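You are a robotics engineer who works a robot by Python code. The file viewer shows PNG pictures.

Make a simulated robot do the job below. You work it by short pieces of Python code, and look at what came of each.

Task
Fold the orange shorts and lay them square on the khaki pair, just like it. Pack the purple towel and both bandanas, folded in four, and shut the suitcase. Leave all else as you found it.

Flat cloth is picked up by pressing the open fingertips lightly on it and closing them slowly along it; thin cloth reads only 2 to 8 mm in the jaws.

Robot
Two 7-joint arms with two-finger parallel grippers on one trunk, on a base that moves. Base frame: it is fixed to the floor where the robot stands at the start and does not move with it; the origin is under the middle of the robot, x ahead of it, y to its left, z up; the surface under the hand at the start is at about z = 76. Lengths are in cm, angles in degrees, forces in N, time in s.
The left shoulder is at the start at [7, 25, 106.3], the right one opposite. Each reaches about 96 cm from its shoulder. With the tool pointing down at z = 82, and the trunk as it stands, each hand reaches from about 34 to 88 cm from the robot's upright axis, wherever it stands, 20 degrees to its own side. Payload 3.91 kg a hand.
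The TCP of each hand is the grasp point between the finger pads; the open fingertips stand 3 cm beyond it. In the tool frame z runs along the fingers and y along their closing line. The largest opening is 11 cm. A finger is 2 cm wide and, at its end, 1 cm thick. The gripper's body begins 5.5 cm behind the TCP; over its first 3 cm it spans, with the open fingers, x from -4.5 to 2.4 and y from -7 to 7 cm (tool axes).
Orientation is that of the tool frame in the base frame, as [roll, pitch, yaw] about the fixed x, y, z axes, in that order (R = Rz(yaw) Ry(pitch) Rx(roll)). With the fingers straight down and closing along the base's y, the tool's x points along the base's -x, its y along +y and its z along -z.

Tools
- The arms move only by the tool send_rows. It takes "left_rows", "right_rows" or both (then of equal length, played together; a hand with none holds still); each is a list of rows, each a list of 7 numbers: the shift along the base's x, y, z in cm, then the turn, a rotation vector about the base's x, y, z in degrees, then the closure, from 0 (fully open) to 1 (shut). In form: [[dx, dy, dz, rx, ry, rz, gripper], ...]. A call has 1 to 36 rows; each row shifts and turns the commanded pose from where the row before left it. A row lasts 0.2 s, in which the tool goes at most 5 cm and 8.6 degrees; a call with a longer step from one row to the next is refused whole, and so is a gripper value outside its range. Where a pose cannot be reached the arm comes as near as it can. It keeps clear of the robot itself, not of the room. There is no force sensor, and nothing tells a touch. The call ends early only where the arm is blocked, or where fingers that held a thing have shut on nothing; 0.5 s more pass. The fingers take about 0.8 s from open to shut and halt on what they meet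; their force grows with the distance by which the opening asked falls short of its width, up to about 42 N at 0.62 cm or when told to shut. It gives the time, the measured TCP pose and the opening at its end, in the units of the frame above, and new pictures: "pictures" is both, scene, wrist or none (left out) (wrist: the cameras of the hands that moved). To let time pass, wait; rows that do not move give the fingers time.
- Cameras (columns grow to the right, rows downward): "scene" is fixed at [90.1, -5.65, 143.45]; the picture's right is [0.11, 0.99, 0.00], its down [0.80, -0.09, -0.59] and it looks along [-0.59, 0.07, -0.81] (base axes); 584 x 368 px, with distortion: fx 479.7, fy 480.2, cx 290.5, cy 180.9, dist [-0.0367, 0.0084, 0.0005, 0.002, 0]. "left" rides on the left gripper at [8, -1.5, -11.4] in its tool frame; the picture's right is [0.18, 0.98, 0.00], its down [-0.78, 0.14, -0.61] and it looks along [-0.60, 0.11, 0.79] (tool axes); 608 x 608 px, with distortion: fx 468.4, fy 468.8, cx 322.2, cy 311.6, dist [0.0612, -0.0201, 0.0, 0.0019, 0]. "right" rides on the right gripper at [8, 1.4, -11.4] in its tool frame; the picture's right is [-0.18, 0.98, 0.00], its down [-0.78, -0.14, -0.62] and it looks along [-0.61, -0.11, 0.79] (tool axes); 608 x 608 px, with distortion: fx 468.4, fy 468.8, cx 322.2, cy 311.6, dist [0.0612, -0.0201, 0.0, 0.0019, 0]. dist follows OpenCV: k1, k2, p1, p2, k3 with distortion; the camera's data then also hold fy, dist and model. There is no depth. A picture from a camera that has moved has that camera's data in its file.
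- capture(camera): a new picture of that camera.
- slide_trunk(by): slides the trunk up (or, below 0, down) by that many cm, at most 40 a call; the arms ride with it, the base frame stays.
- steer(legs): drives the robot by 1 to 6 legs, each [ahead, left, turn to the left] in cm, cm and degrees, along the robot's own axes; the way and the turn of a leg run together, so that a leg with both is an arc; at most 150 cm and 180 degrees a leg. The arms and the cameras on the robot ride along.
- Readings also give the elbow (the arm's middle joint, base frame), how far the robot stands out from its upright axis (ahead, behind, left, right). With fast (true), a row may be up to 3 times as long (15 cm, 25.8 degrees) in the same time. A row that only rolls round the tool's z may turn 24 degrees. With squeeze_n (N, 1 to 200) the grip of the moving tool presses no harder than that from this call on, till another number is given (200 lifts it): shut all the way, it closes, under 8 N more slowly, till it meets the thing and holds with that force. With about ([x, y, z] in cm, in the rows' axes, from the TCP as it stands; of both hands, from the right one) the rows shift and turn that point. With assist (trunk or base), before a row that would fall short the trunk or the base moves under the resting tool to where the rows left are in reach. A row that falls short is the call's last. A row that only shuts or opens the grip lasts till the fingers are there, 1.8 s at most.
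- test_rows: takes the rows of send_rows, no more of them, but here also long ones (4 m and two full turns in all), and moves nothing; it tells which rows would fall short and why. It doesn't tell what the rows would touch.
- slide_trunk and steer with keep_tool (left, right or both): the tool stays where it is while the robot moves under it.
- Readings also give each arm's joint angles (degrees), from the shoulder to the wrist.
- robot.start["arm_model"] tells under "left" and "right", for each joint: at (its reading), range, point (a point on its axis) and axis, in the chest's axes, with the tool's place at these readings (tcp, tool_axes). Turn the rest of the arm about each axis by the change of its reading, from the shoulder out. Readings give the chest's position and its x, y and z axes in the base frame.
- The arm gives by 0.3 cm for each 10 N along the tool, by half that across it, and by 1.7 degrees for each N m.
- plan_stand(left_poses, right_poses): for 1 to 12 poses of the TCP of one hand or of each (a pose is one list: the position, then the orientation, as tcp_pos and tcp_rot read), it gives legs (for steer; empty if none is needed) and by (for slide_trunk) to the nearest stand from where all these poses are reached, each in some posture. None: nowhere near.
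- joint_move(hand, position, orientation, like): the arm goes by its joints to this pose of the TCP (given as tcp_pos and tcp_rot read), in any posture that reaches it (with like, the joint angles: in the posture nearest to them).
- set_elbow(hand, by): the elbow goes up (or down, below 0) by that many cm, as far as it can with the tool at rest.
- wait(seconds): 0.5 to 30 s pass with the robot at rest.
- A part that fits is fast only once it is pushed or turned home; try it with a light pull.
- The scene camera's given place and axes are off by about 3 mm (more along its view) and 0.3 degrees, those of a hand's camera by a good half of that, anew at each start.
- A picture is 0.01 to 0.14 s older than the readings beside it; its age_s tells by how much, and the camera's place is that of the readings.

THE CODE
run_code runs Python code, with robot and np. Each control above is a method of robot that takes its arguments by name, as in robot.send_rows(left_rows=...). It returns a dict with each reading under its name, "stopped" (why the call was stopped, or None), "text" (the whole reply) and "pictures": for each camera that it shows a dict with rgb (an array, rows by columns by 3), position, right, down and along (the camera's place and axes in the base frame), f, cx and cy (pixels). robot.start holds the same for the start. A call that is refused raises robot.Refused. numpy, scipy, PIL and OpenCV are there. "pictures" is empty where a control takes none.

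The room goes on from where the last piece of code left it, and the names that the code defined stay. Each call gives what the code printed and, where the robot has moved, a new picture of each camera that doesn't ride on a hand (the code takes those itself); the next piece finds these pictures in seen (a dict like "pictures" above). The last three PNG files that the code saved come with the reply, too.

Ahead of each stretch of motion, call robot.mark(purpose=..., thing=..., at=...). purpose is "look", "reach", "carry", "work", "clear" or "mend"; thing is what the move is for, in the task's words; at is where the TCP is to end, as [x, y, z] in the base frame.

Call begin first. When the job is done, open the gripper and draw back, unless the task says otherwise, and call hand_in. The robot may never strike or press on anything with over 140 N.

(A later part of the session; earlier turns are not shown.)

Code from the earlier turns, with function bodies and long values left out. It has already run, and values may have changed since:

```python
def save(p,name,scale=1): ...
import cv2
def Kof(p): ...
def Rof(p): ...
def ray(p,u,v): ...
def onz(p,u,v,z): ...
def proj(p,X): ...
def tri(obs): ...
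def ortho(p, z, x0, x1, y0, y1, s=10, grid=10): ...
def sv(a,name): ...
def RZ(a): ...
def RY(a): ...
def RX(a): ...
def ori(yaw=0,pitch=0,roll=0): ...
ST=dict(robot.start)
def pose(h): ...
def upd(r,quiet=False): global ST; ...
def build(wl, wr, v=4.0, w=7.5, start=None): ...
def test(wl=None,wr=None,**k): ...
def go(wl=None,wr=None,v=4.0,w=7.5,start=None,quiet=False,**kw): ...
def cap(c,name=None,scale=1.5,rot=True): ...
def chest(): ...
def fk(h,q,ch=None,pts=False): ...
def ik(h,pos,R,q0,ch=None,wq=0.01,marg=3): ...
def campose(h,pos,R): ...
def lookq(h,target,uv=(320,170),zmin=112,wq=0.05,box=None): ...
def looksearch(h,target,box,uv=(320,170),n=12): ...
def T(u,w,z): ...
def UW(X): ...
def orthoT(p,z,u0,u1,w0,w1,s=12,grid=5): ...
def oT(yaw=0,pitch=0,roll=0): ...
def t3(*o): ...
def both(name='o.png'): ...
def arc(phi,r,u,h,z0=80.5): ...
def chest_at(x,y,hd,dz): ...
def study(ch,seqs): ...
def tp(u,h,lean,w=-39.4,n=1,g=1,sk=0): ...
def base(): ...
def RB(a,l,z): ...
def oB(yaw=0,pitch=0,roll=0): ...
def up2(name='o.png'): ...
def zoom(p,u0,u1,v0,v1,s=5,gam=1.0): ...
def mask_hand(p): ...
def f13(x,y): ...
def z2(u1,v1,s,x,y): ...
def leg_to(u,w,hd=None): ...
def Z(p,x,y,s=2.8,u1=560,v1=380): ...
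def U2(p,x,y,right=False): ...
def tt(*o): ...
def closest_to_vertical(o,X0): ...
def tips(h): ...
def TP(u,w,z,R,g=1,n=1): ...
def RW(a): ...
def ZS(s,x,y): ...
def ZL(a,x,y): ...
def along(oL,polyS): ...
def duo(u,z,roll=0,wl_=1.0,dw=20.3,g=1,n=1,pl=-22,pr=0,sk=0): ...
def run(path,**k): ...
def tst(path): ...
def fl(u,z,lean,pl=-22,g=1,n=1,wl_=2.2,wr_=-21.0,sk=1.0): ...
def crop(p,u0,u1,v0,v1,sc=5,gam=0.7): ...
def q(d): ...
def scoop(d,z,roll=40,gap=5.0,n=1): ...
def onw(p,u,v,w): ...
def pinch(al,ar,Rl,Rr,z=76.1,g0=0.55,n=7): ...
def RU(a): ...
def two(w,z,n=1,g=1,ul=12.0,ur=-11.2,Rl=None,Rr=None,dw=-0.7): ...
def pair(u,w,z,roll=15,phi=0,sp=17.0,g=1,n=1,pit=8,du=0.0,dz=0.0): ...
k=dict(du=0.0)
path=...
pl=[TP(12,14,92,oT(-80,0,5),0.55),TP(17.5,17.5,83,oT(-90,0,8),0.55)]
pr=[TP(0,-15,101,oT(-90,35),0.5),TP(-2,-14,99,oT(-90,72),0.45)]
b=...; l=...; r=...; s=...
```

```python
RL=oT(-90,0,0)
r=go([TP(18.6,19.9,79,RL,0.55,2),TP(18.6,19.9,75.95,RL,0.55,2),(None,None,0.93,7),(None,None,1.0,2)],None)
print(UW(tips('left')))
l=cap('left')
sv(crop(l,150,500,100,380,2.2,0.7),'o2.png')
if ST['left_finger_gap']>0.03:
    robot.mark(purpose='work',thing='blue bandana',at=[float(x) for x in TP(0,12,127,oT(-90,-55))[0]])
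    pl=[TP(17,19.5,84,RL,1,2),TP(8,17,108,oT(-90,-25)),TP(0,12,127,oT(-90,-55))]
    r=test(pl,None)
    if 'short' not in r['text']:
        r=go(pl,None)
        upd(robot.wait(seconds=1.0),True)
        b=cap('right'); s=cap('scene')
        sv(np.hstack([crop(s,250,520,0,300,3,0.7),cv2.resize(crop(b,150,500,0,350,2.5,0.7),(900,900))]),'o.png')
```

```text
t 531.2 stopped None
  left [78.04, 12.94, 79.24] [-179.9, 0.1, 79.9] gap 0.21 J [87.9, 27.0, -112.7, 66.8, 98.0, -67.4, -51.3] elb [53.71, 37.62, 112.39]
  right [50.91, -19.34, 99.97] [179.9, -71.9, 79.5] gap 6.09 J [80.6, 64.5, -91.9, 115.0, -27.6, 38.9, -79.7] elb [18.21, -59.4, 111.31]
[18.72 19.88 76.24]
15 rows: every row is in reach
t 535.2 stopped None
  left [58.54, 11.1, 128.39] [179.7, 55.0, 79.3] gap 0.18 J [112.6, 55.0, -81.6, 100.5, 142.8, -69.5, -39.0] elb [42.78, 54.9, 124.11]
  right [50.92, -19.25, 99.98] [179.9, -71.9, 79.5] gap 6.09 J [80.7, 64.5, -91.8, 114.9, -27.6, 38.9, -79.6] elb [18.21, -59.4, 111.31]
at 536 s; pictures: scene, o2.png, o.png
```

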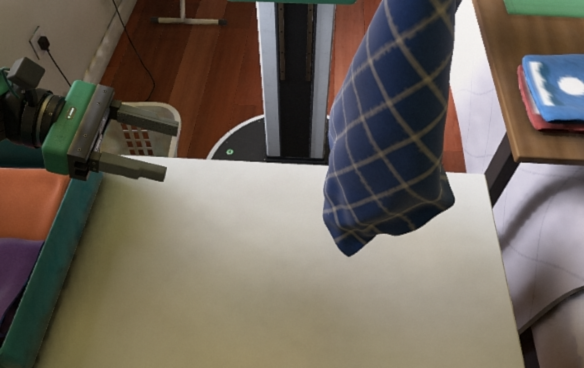

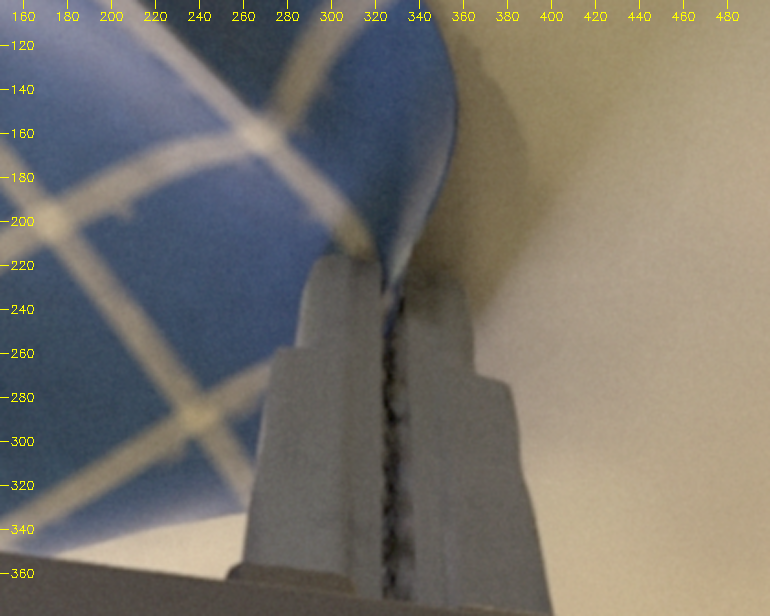

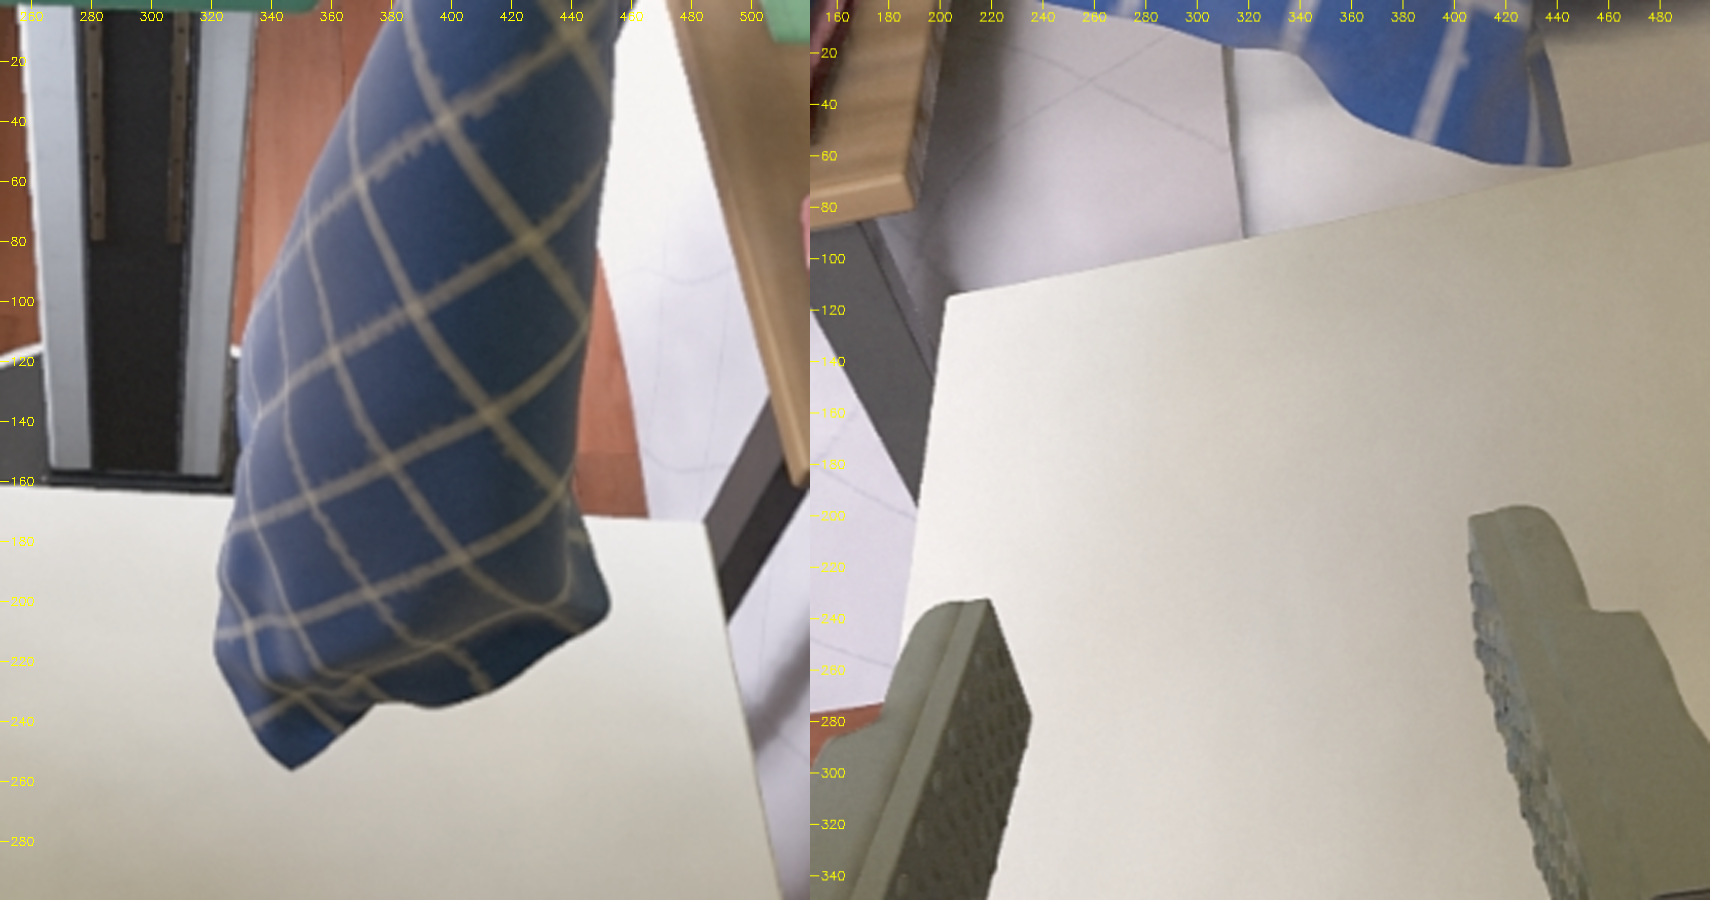

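```python
l=cap('left')
print(tt((s,347,256),(b,445,65)))
sv(np.hstack([zoom(l,0,608,0,380,1.4,0.6),crop(b,0,608,0,380,1.4,0.7)]),'o.png')
```

```text
(array([ 6.62,  8.54, 91.09]), [0.3, 0.3])
at 539 s; pictures: o.png
```

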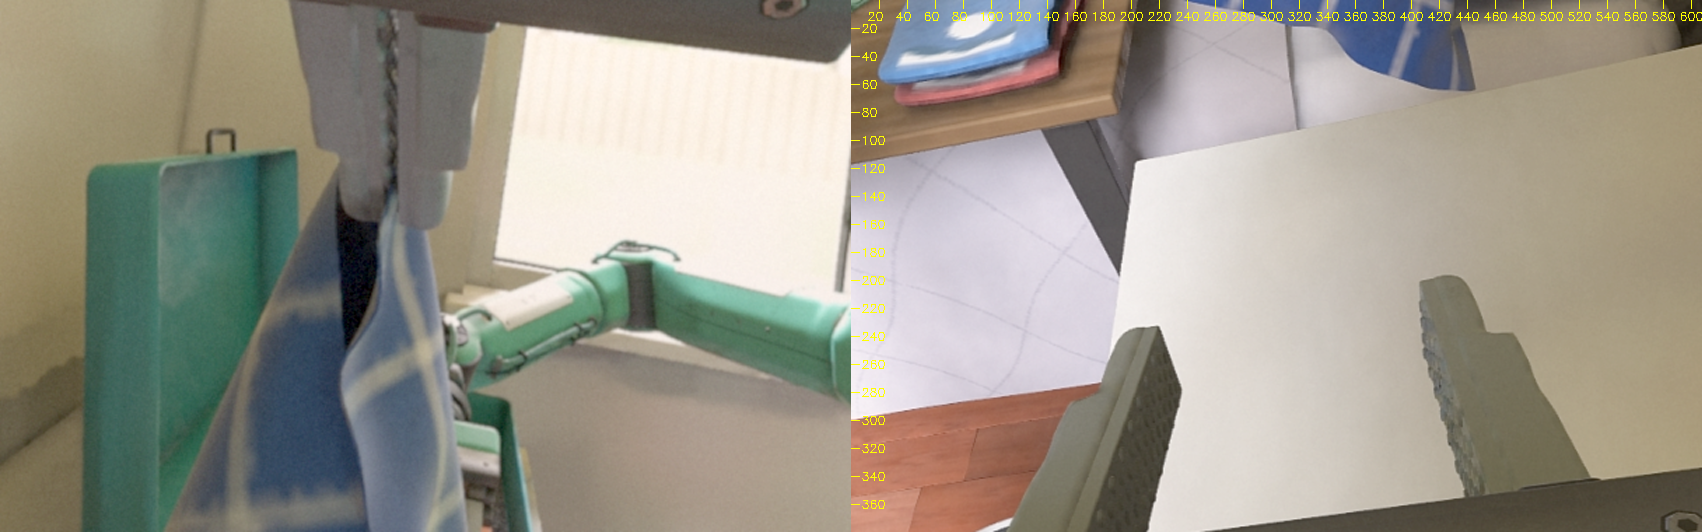

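```python
pr=[TP(-5,-11,102,oT(-100,97),0.45)]
r=test(None,pr)
if 'short' not in r['text']:
    robot.mark(purpose='reach',thing='blue bandana',at=[float(x) for x in pr[-1][0]])
    r=go(None,pr)
    b=cap('right'); s=cap('scene')
    sv(np.hstack([crop(s,250,520,0,300,3,0.7),cv2.resize(crop(b,150,500,0,350,2.5,0.7),(900,900))]),'o.png')
```

```text
4 rows: every row is in reach
t 540.3 stopped None
  left [58.55, 11.1, 128.39] [179.7, 55.0, 79.3] gap 0.18 J [112.6, 55.0, -81.6, 100.5, 142.8, -69.5, -39.0] elb [42.81, 54.91, 124.19]
  right [48.04, -15.93, 101.61] [0.8, -82.9, -111.3] gap 6.09 J [49.2, 64.7, -68.2, 123.4, 2.7, 26.0, -114.8] elb [14.18, -58.79, 102.71]
at 540 s; pictures: scene, o.png
```

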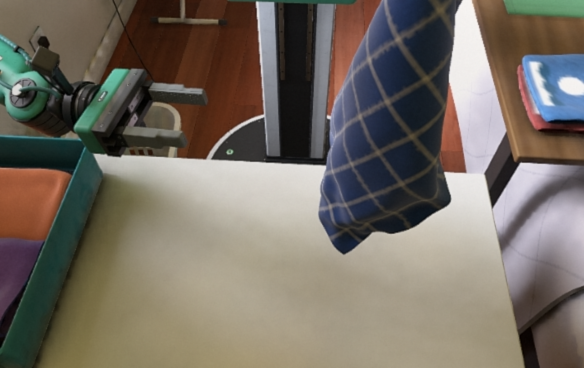

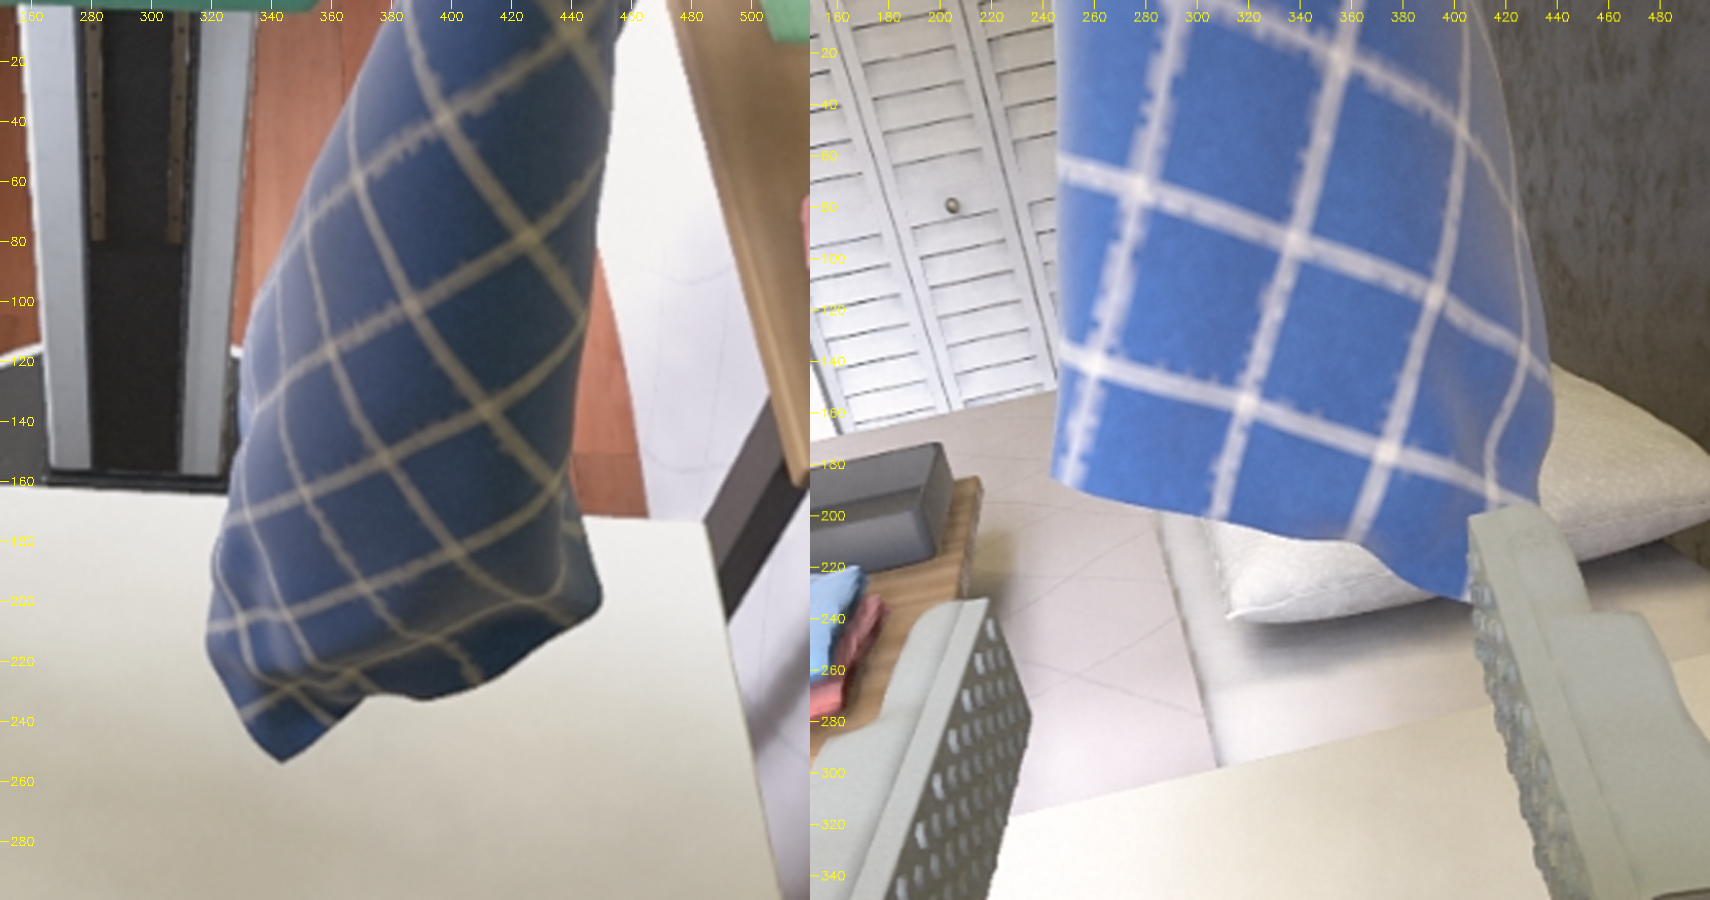

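```python
Rh=RU(-25)*oT(-235,0)
pl=[TP(0,12,123,RU(-35)*oT(-150,0)),TP(0,12,119,Rh)]
r=test(pl,None,w=8.4)
if 'short' not in r['text']:
    robot.mark(purpose='work',thing='blue bandana',at=[float(x) for x in pl[-1][0]])
    r=go(pl,[TP(-4,-12,96,oT(-100,97),0.45),None],w=8.4)
    upd(robot.wait(seconds=1.0),True)
    b=cap('right'); s=cap('scene')
    sv(np.hstack([crop(s,250,520,30,330,3,0.65),cv2.resize(crop(b,150,500,0,350,2.5,0.7),(900,900))]),'o.png')
```

```text
19 rows: every row is in reach
t 544.6 stopped None
  left [58.3, 9.8, 121.65] [165.0, -20.1, -62.8] gap 0.21 J [102.9, 44.0, -68.9, 101.7, 117.7, -94.3, -168.8] elb [48.33, 48.71, 121.78]
  right [48.85, -17.0, 95.56] [1.0, -82.9, -111.4] gap 6.09 J [42.5, 62.3, -67.6, 117.1, 1.5, 31.4, -120.1] elb [13.87, -57.91, 100.03]
at 546 s; pictures: scene, o.png
```

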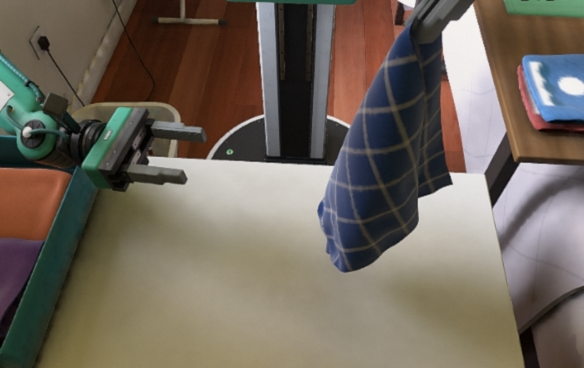

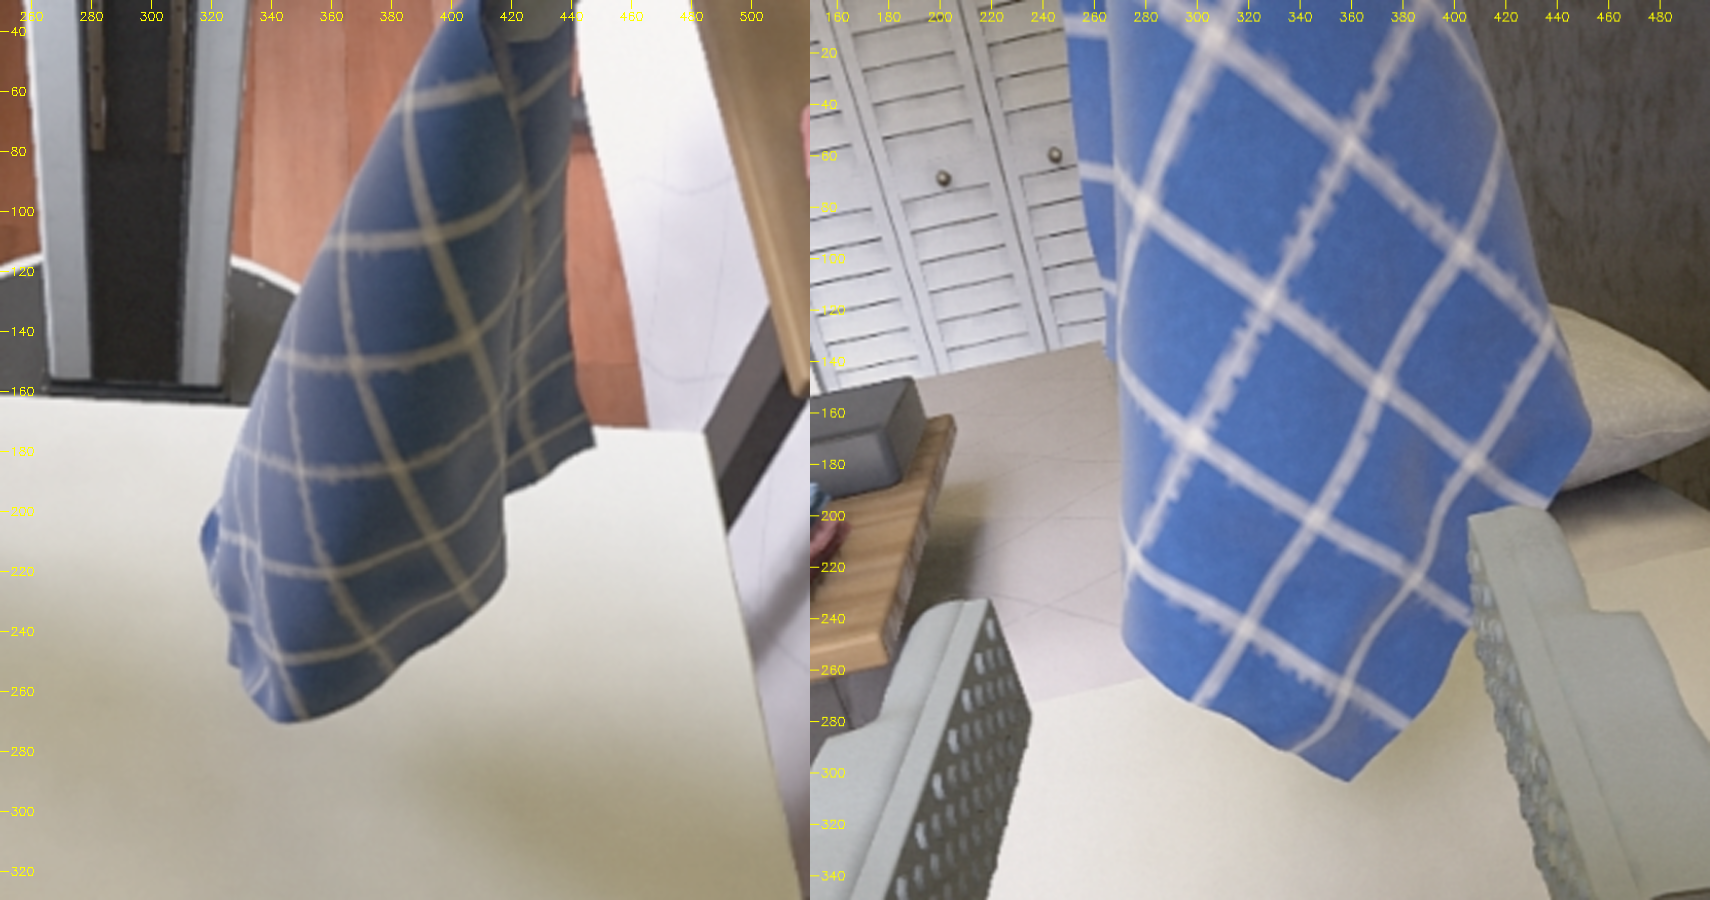

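```python
print('A',tt((s,448,178),(b,263,135)))
pl=[TP(-13,3,118.5,RU(-25)*oT(-220,0)),TP(-11,3,113,RU(-25)*oT(-212,0),1,2),TP(-1,2,102,RU(-22)*oT(-200,-4),1,4),TP(11,1,90,RU(-15)*oT(-188,-8),1,4),TP(17,0,84,RU(-10)*oT(-180,-10),1,3)]
pr=[TP(-8,-22,98,oT(-110,70),0.5),TP(-8,-22,98,oT(-118,60),0.5),TP(-10,-21,96,oT(-135,40),0.55),TP(-11,-19,95,oT(-155,20),0.55),TP(-12,-16,95,oT(-168,10),0.55)]
r=test(pl,pr)
if 'short' not in r['text']:
    robot.mark(purpose='work',thing='blue bandana',at=[float(x) for x in pl[-1][0]])
    r=go(pl,pr)
    l=cap('left'); b=cap('right'); s=cap('scene')
    sv(np.hstack([crop(l,0,608,0,380,1.3,0.7),crop(b,0,608,0,380,1.3,0.7)]),'o.png')
    sv(crop(s,230,430,150,368,4.5,0.65),'s.png')
```

```text
A (array([-4.78, 21.49, 94.11]), [0.46, 0.46])
18 rows: right hand would fall short: row 9, 10, 11, 12 (row 9: joint 4 at its end (1 is at the shoulder); short by 0.6 cm and 3.0 degrees; another posture of the arm reaches the last pose; with assist the robot looks for a place from which the rows are in reach)
at 548 s; pictures: scene
```

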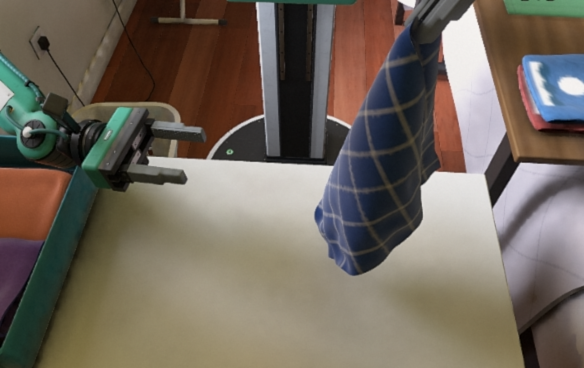

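```python
pr=[TP(-4,-18,98,oT(-105,60),0.5),TP(-4,-20,98,oT(-110,45),0.5),TP(-5,-22,97,oT(-128,22),0.55),TP(-7,-21,96,oT(-152,10),0.55),TP(-9,-17,95,oT(-168,6),0.55)]
r=test(pl,pr)
if 'short' not in r['text']:
    robot.mark(purpose='work',thing='blue bandana',at=[float(x) for x in pl[-1][0]])
    r=go(pl,pr)
    l=cap('left'); b=cap('right'); s=cap('scene')
    sv(np.hstack([crop(l,0,608,0,380,1.3,0.7),crop(b,0,608,0,380,1.3,0.7)]),'o.png')
    sv(crop(s,230,430,150,368,4.5,0.65),'s.png')
```

```text
20 rows: every row is in reach
t 554.8 stopped None
  left [73.3, -5.86, 86.97] [169.7, 9.9, -12.6] gap 0.21 J [85.0, 10.9, -95.2, 56.8, 103.4, -82.1, -137.3] elb [54.8, 26.3, 110.79]
  right [43.8, -18.31, 98.03] [-180.0, -5.8, 1.4] gap 4.89 J [125.2, 38.7, -124.1, 131.1, -81.5, 63.5, 72.1] elb [28.39, -49.51, 132.1]
at 555 s; pictures: scene, o.png, s.png
```

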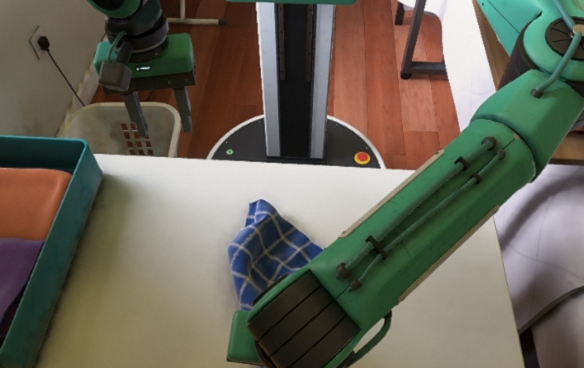

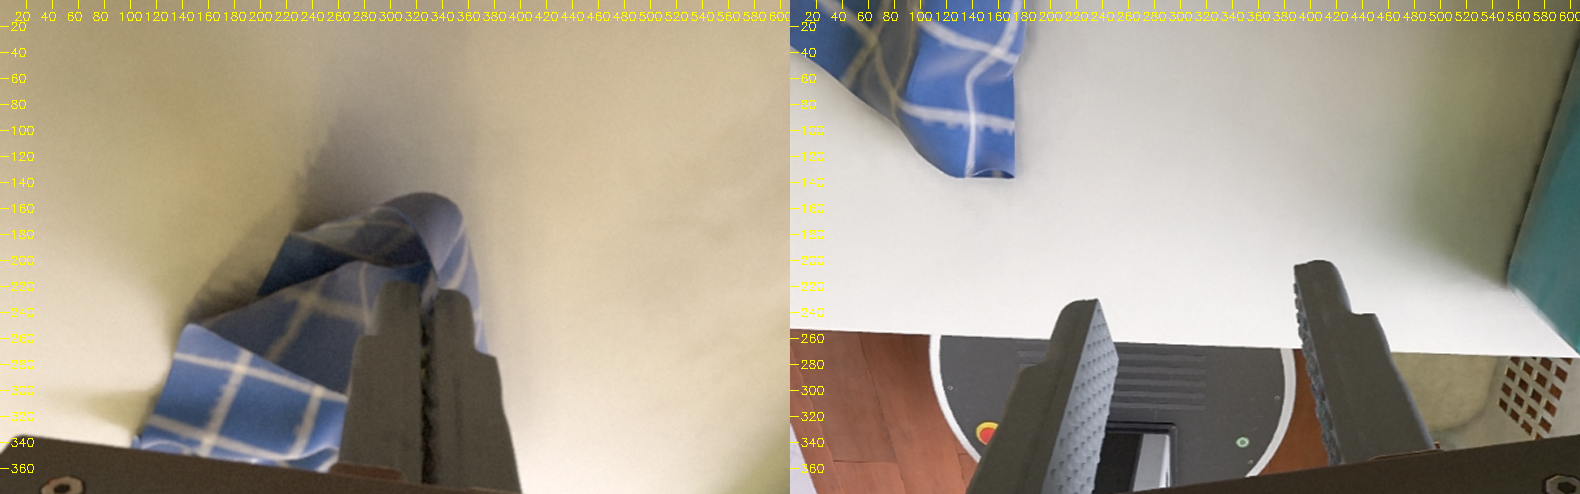

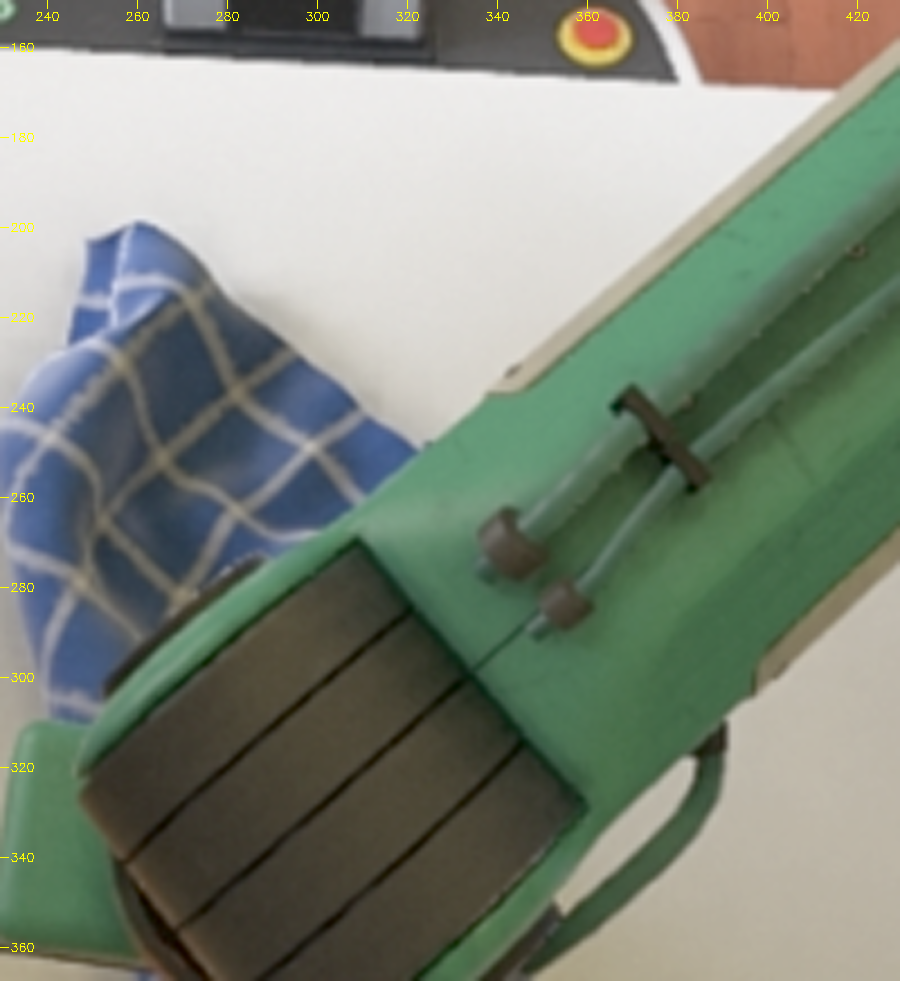

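```python
print(tt((s,325,247),(l,103,338)), UW(onz(l,103,338,76.6)), UW(onz(l,145,250,77)))
RR=oT(0,-8,10)
pr=[TP(-7,-8,93,oT(-84,0,0),0.55),TP(-5,4,89,RR,0.55)]
r=test(None,pr,w=8.4)
if 'short' not in r['text']:
    robot.mark(purpose='reach',thing='blue bandana',at=[float(x) for x in pr[-1][0]])
    r=go(None,pr,w=8.4)
    l=cap('left'); b=cap('right'); s=cap('scene')
    sv(zoom(b,0,608,0,380,1.8,0.7),'o.png')
    sv(orthoT(b,77,-14,14,-8,18,28,2),'o2.png')
```

```text
(array([-2.79,  9.11, 74.09]), [2.68, 2.68]) [ 2.03 10.52 76.6 ] [ 9.9   7.22 77.  ]
22 rows: every row is in reach
t 560.3 stopped None
  left [73.34, -5.78, 86.95] [169.7, 9.9, -12.6] gap 0.21 J [85.0, 10.9, -95.2, 56.8, 103.4, -82.1, -137.3] elb [54.81, 26.42, 110.82]
  right [51.23, 1.08, 92.02] [170.0, 7.9, 169.5] gap 4.89 J [105.3, 13.8, -111.3, 112.5, -92.6, 59.4, -81.4] elb [42.1, -35.69, 124.19]
at 560 s; pictures: scene, o.png, o2.png
```

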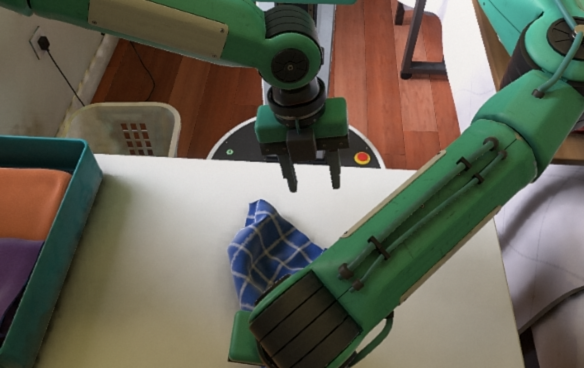

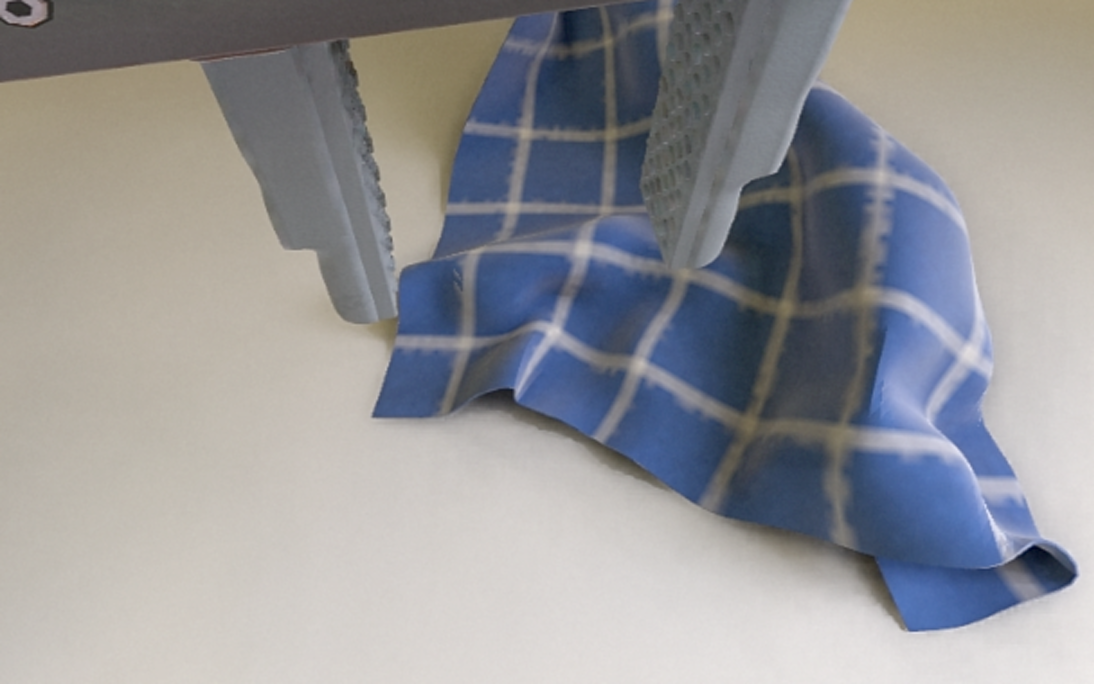

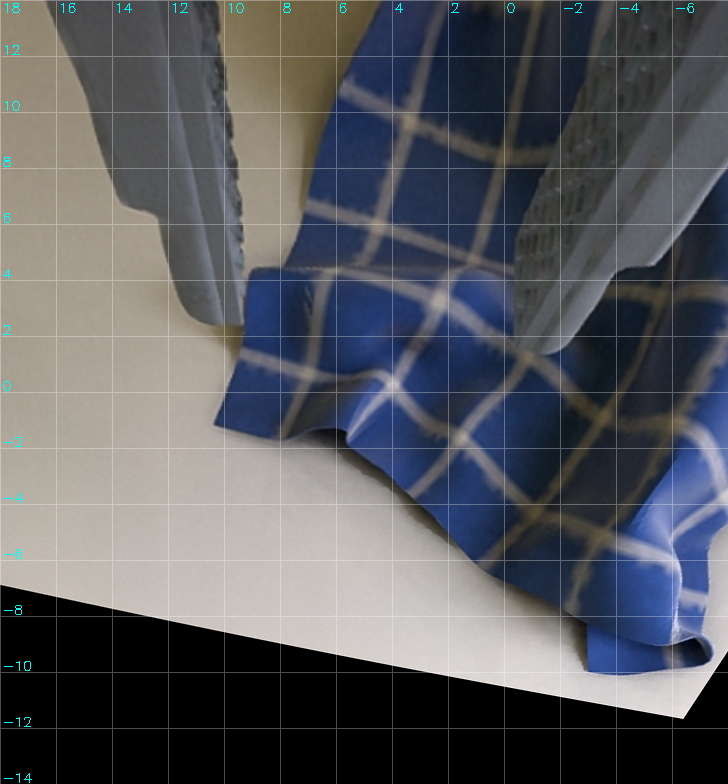

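```python
RR=oT(0,-11,0)
r=go(None,[TP(0.6,8.6,79.5,RR,0.55),TP(0.6,8.6,76.0,RR,0.55,2),(None,None,0.93,7),(None,None,1.0,2)])
b=cap('right')
sv(zoom(b,100,550,50,380,2.2,0.7),'o.png')
print(UW(tips('right')))
```

```text
t 565.5 stopped stopped in row 14 (right hand): the held thing left the tool; the commanded pose is now the measured one
  left [73.37, -5.73, 86.99] [169.7, 9.9, -12.6] gap 0.21 J [85.1, 10.9, -95.2, 56.8, 103.4, -82.2, -137.3] elb [54.81, 26.42, 110.82]
  right [57.59, 5.38, 79.17] [-179.7, 11.1, 169.6] gap 0.42 J [94.6, -2.5, -120.1, 90.1, -97.9, 60.7, -83.3] elb [45.9, -25.01, 116.6]
clock: 565.5
left_tcp_pos: [73.37, -5.73, 86.99]
left_tcp_rot: [169.7, 9.9, -12.6]
left_finger_gap: 0.21
left_joint angles: [85.1, 10.9, -95.2, 56.8, 103.4, -82.2, -137.3]
left_elbow: [54.81, 26.42, 110.82]
right_tcp_pos: [57.59, 5.38, 79.17]
right_tcp_rot: [-179.7, 11.1, 169.6]
right_finger_gap: 0.42
right_joint angles: [94.6, -2.5, -120.1, 90.1, -97.9, 60.7, -83.3]
right_elbow: [45.9, -25.01, 116.6]
right joints allow a turn about the tool's z of: [290.0, -90.0]
trunk travel left (down, up): [-57.9, 36.1]
robot x, y, heading: [3.61, 4.68, -10.3]
stands out: [83.0, 29.0, 38.0, 32.0]
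chest position: [4.14, 4.44, 114.35]
chest axes: [[0.984, -0.1779, -0.0047], [0.1779, 0.984, -0.0005], [0.0047, -0.0004, 1.0]]
stopped in row 14 (right hand): the held thing left the tool; the commanded pose is now the measured one
[ 0.58  8.71 76.23]
at 565 s; pictures: scene, o.png
```

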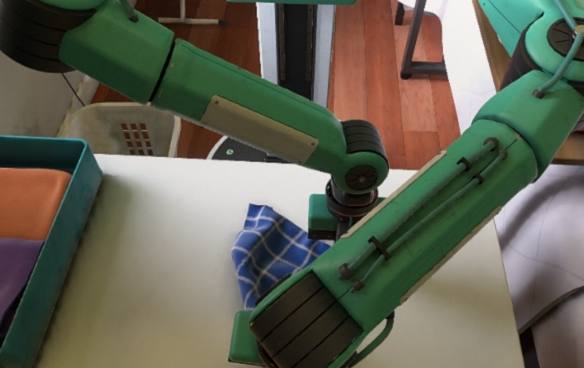

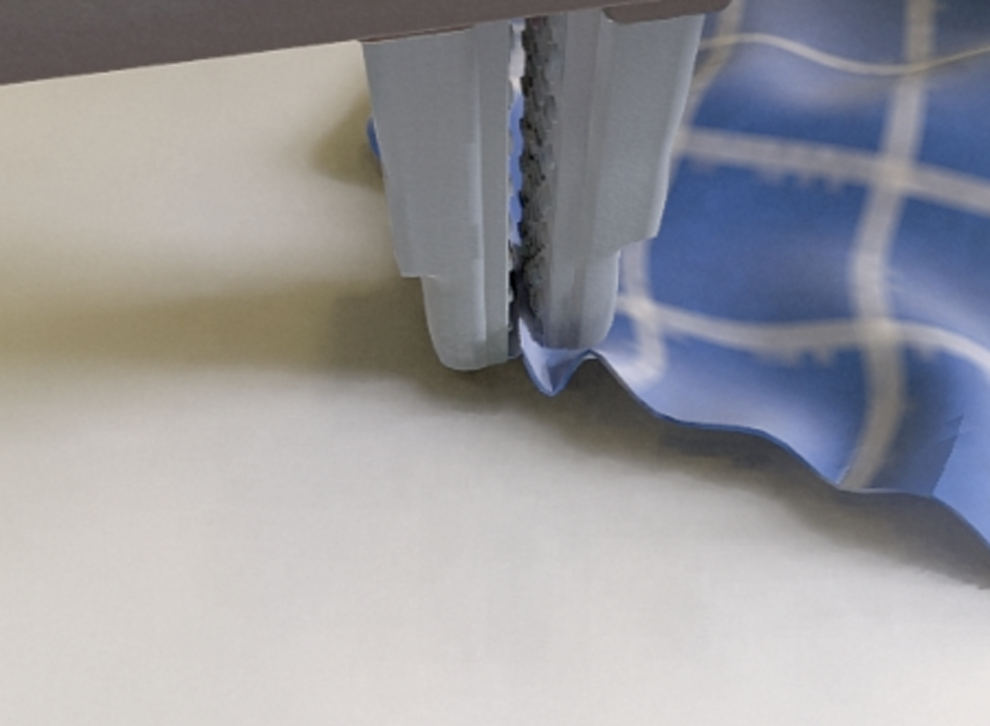

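```python
robot.mark(purpose='work',thing='blue bandana',at=[float(x) for x in TP(12,2,110,oT(-180))[0]])
RL=RU(-30)*oT(-180,-10); RR=RU(-30)*oT(0,-10)
pl=[(None,None,1.0,2),TP(17,1,90,RU(-15)*oT(-180,-10),1,3),TP(12.5,2,110,RL)]
pr=[(None,None,1.0,2),TP(-3,6,86,oT(0,-10),1,3),TP(-10.5,1.3,110,RR)]
r=test(pl,pr)
if 'short' not in r['text']:
    r=go(pl,pr)
    upd(robot.wait(seconds=0.8),True)
    l=cap('left'); b=cap('right'); s=cap('scene')
    sv(np.hstack([crop(l,0,608,0,380,1.3,0.6),zoom(b,0,608,0,380,1.3,0.6)]),'o.png')
```

```text
12 rows: every row is in reach
t 569.3 stopped None
  left [69.27, -2.25, 112.57] [149.5, 8.5, -15.6] gap 0.21 J [97.3, 24.9, -79.4, 73.3, 119.3, -88.1, -130.7] elb [53.8, 36.19, 119.5]
  right [45.62, 1.44, 112.55] [-149.7, 8.9, 174.8] gap 0.18 J [129.9, -1.8, -103.1, 101.9, -61.0, 101.3, -89.5] elb [37.02, -23.71, 139.71]
at 571 s; pictures: scene, o.png
```

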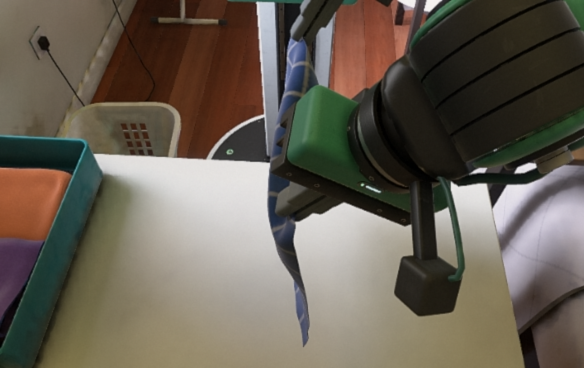

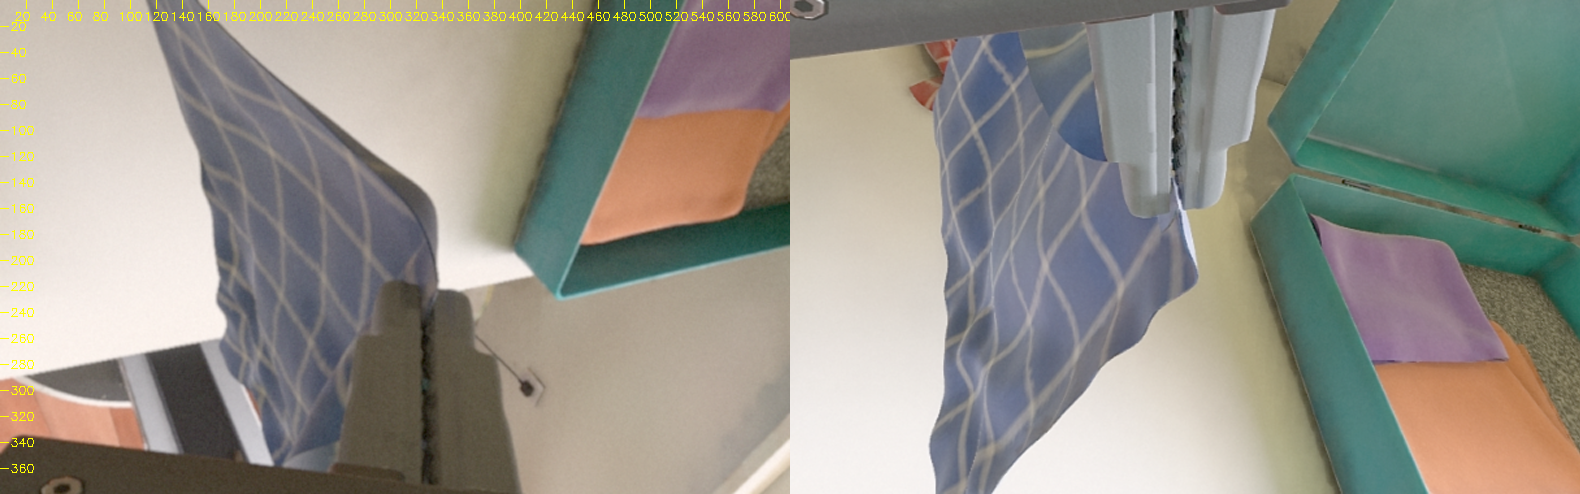

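```python
l=cap('left'); b=cap('right'); s=cap('scene')
sv(np.hstack([crop(l,90,400,0,380,2.6,0.5),crop(b,270,520,0,380,2.6,0.55)]),'o.png')
sv(crop(s,240,350,0,368,3,0.55),'s.png')
for z in (78,80,82,84): print(z,np.round(UW(onz(s,304,347,z)),1), np.round(proj(b,onz(s,304,347,z)),0), np.round(proj(l,onz(s,304,347,z)),0))
```

```text
78 [13.6  4.1 78. ] [[529. 228.]] [[ 64. -84.]]
80 [14.2  4.1 80. ] [[523. 244.]] [[ 68. -88.]]
82 [14.8  4.1 82. ] [[517. 262.]] [[ 73. -92.]]
84 [15.5  4.1 84. ] [[511. 279.]] [[ 78. -96.]]
at 571 s; pictures: o.png, s.png
```

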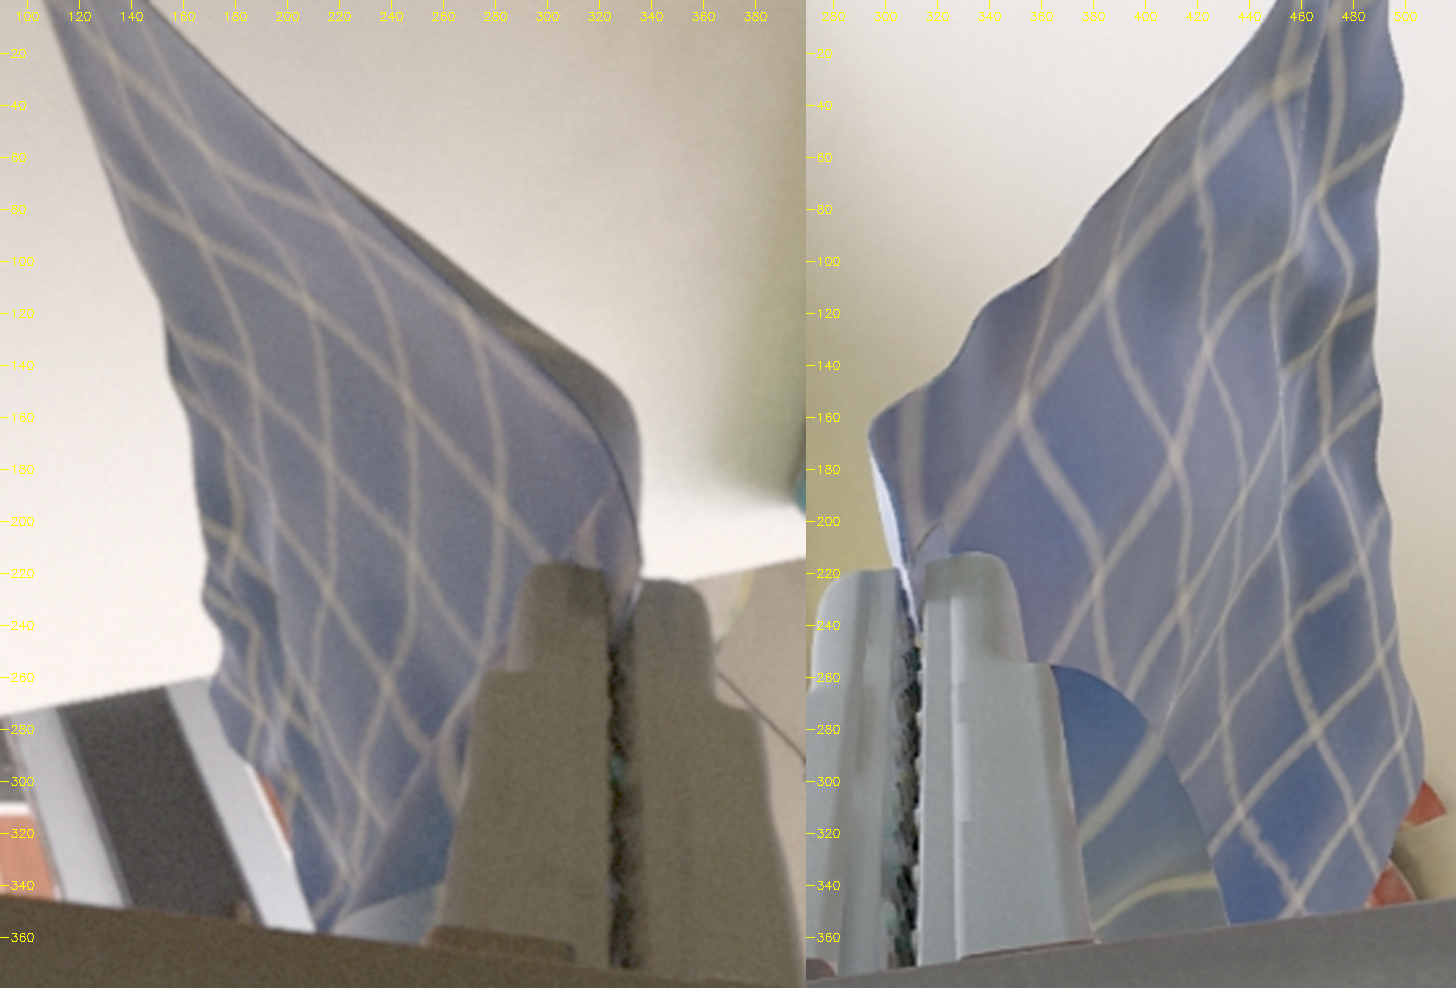

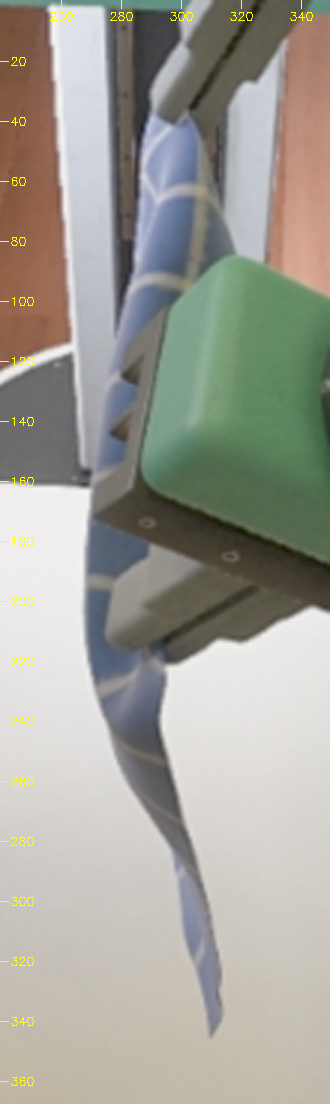

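```python
RL=RU(-22)*oT(-180,-10); RR=RU(-22)*oT(0,-10)
k=dict(ul=13.0,ur=-12.0,dw=-0.7)
path=[two(13,107.5,4,**k),two(13,105.5,2,**k),two(6,102,4,**k),two(-2,98,4,**k),two(-7.5,92,3,**k)]
r=tst(path)
if 'short' not in r['text']:
    r=run(path)
    l=cap('left'); b=cap('right'); s=cap('scene')
    sv(np.hstack([crop(l,0,608,0,380,1.3,0.6),zoom(b,0,608,0,380,1.3,0.6)]),'o.png')
    sv(np.hstack([orthoT(s,76.5,-20,22,-16,14,18,2),orthoT(l,76.5,-20,22,-16,14,18,2),orthoT(b,76.5,-20,22,-16,14,18,2)]),'o2.png')
```

```text
17 rows: every row is in reach
t 574.7 stopped None
  left [68.06, -12.19, 94.68] [158.1, 9.4, -14.4] gap 0.21 J [87.4, 11.9, -88.4, 67.2, 108.1, -78.5, -129.2] elb [54.9, 27.01, 112.61]
  right [42.51, -7.95, 94.63] [-157.6, 9.2, 173.4] gap 0.18 J [119.2, 7.4, -118.8, 123.5, -80.5, 79.0, -75.8] elb [40.19, -30.98, 132.89]
at 575 s; pictures: scene, o.png, o2.png
```

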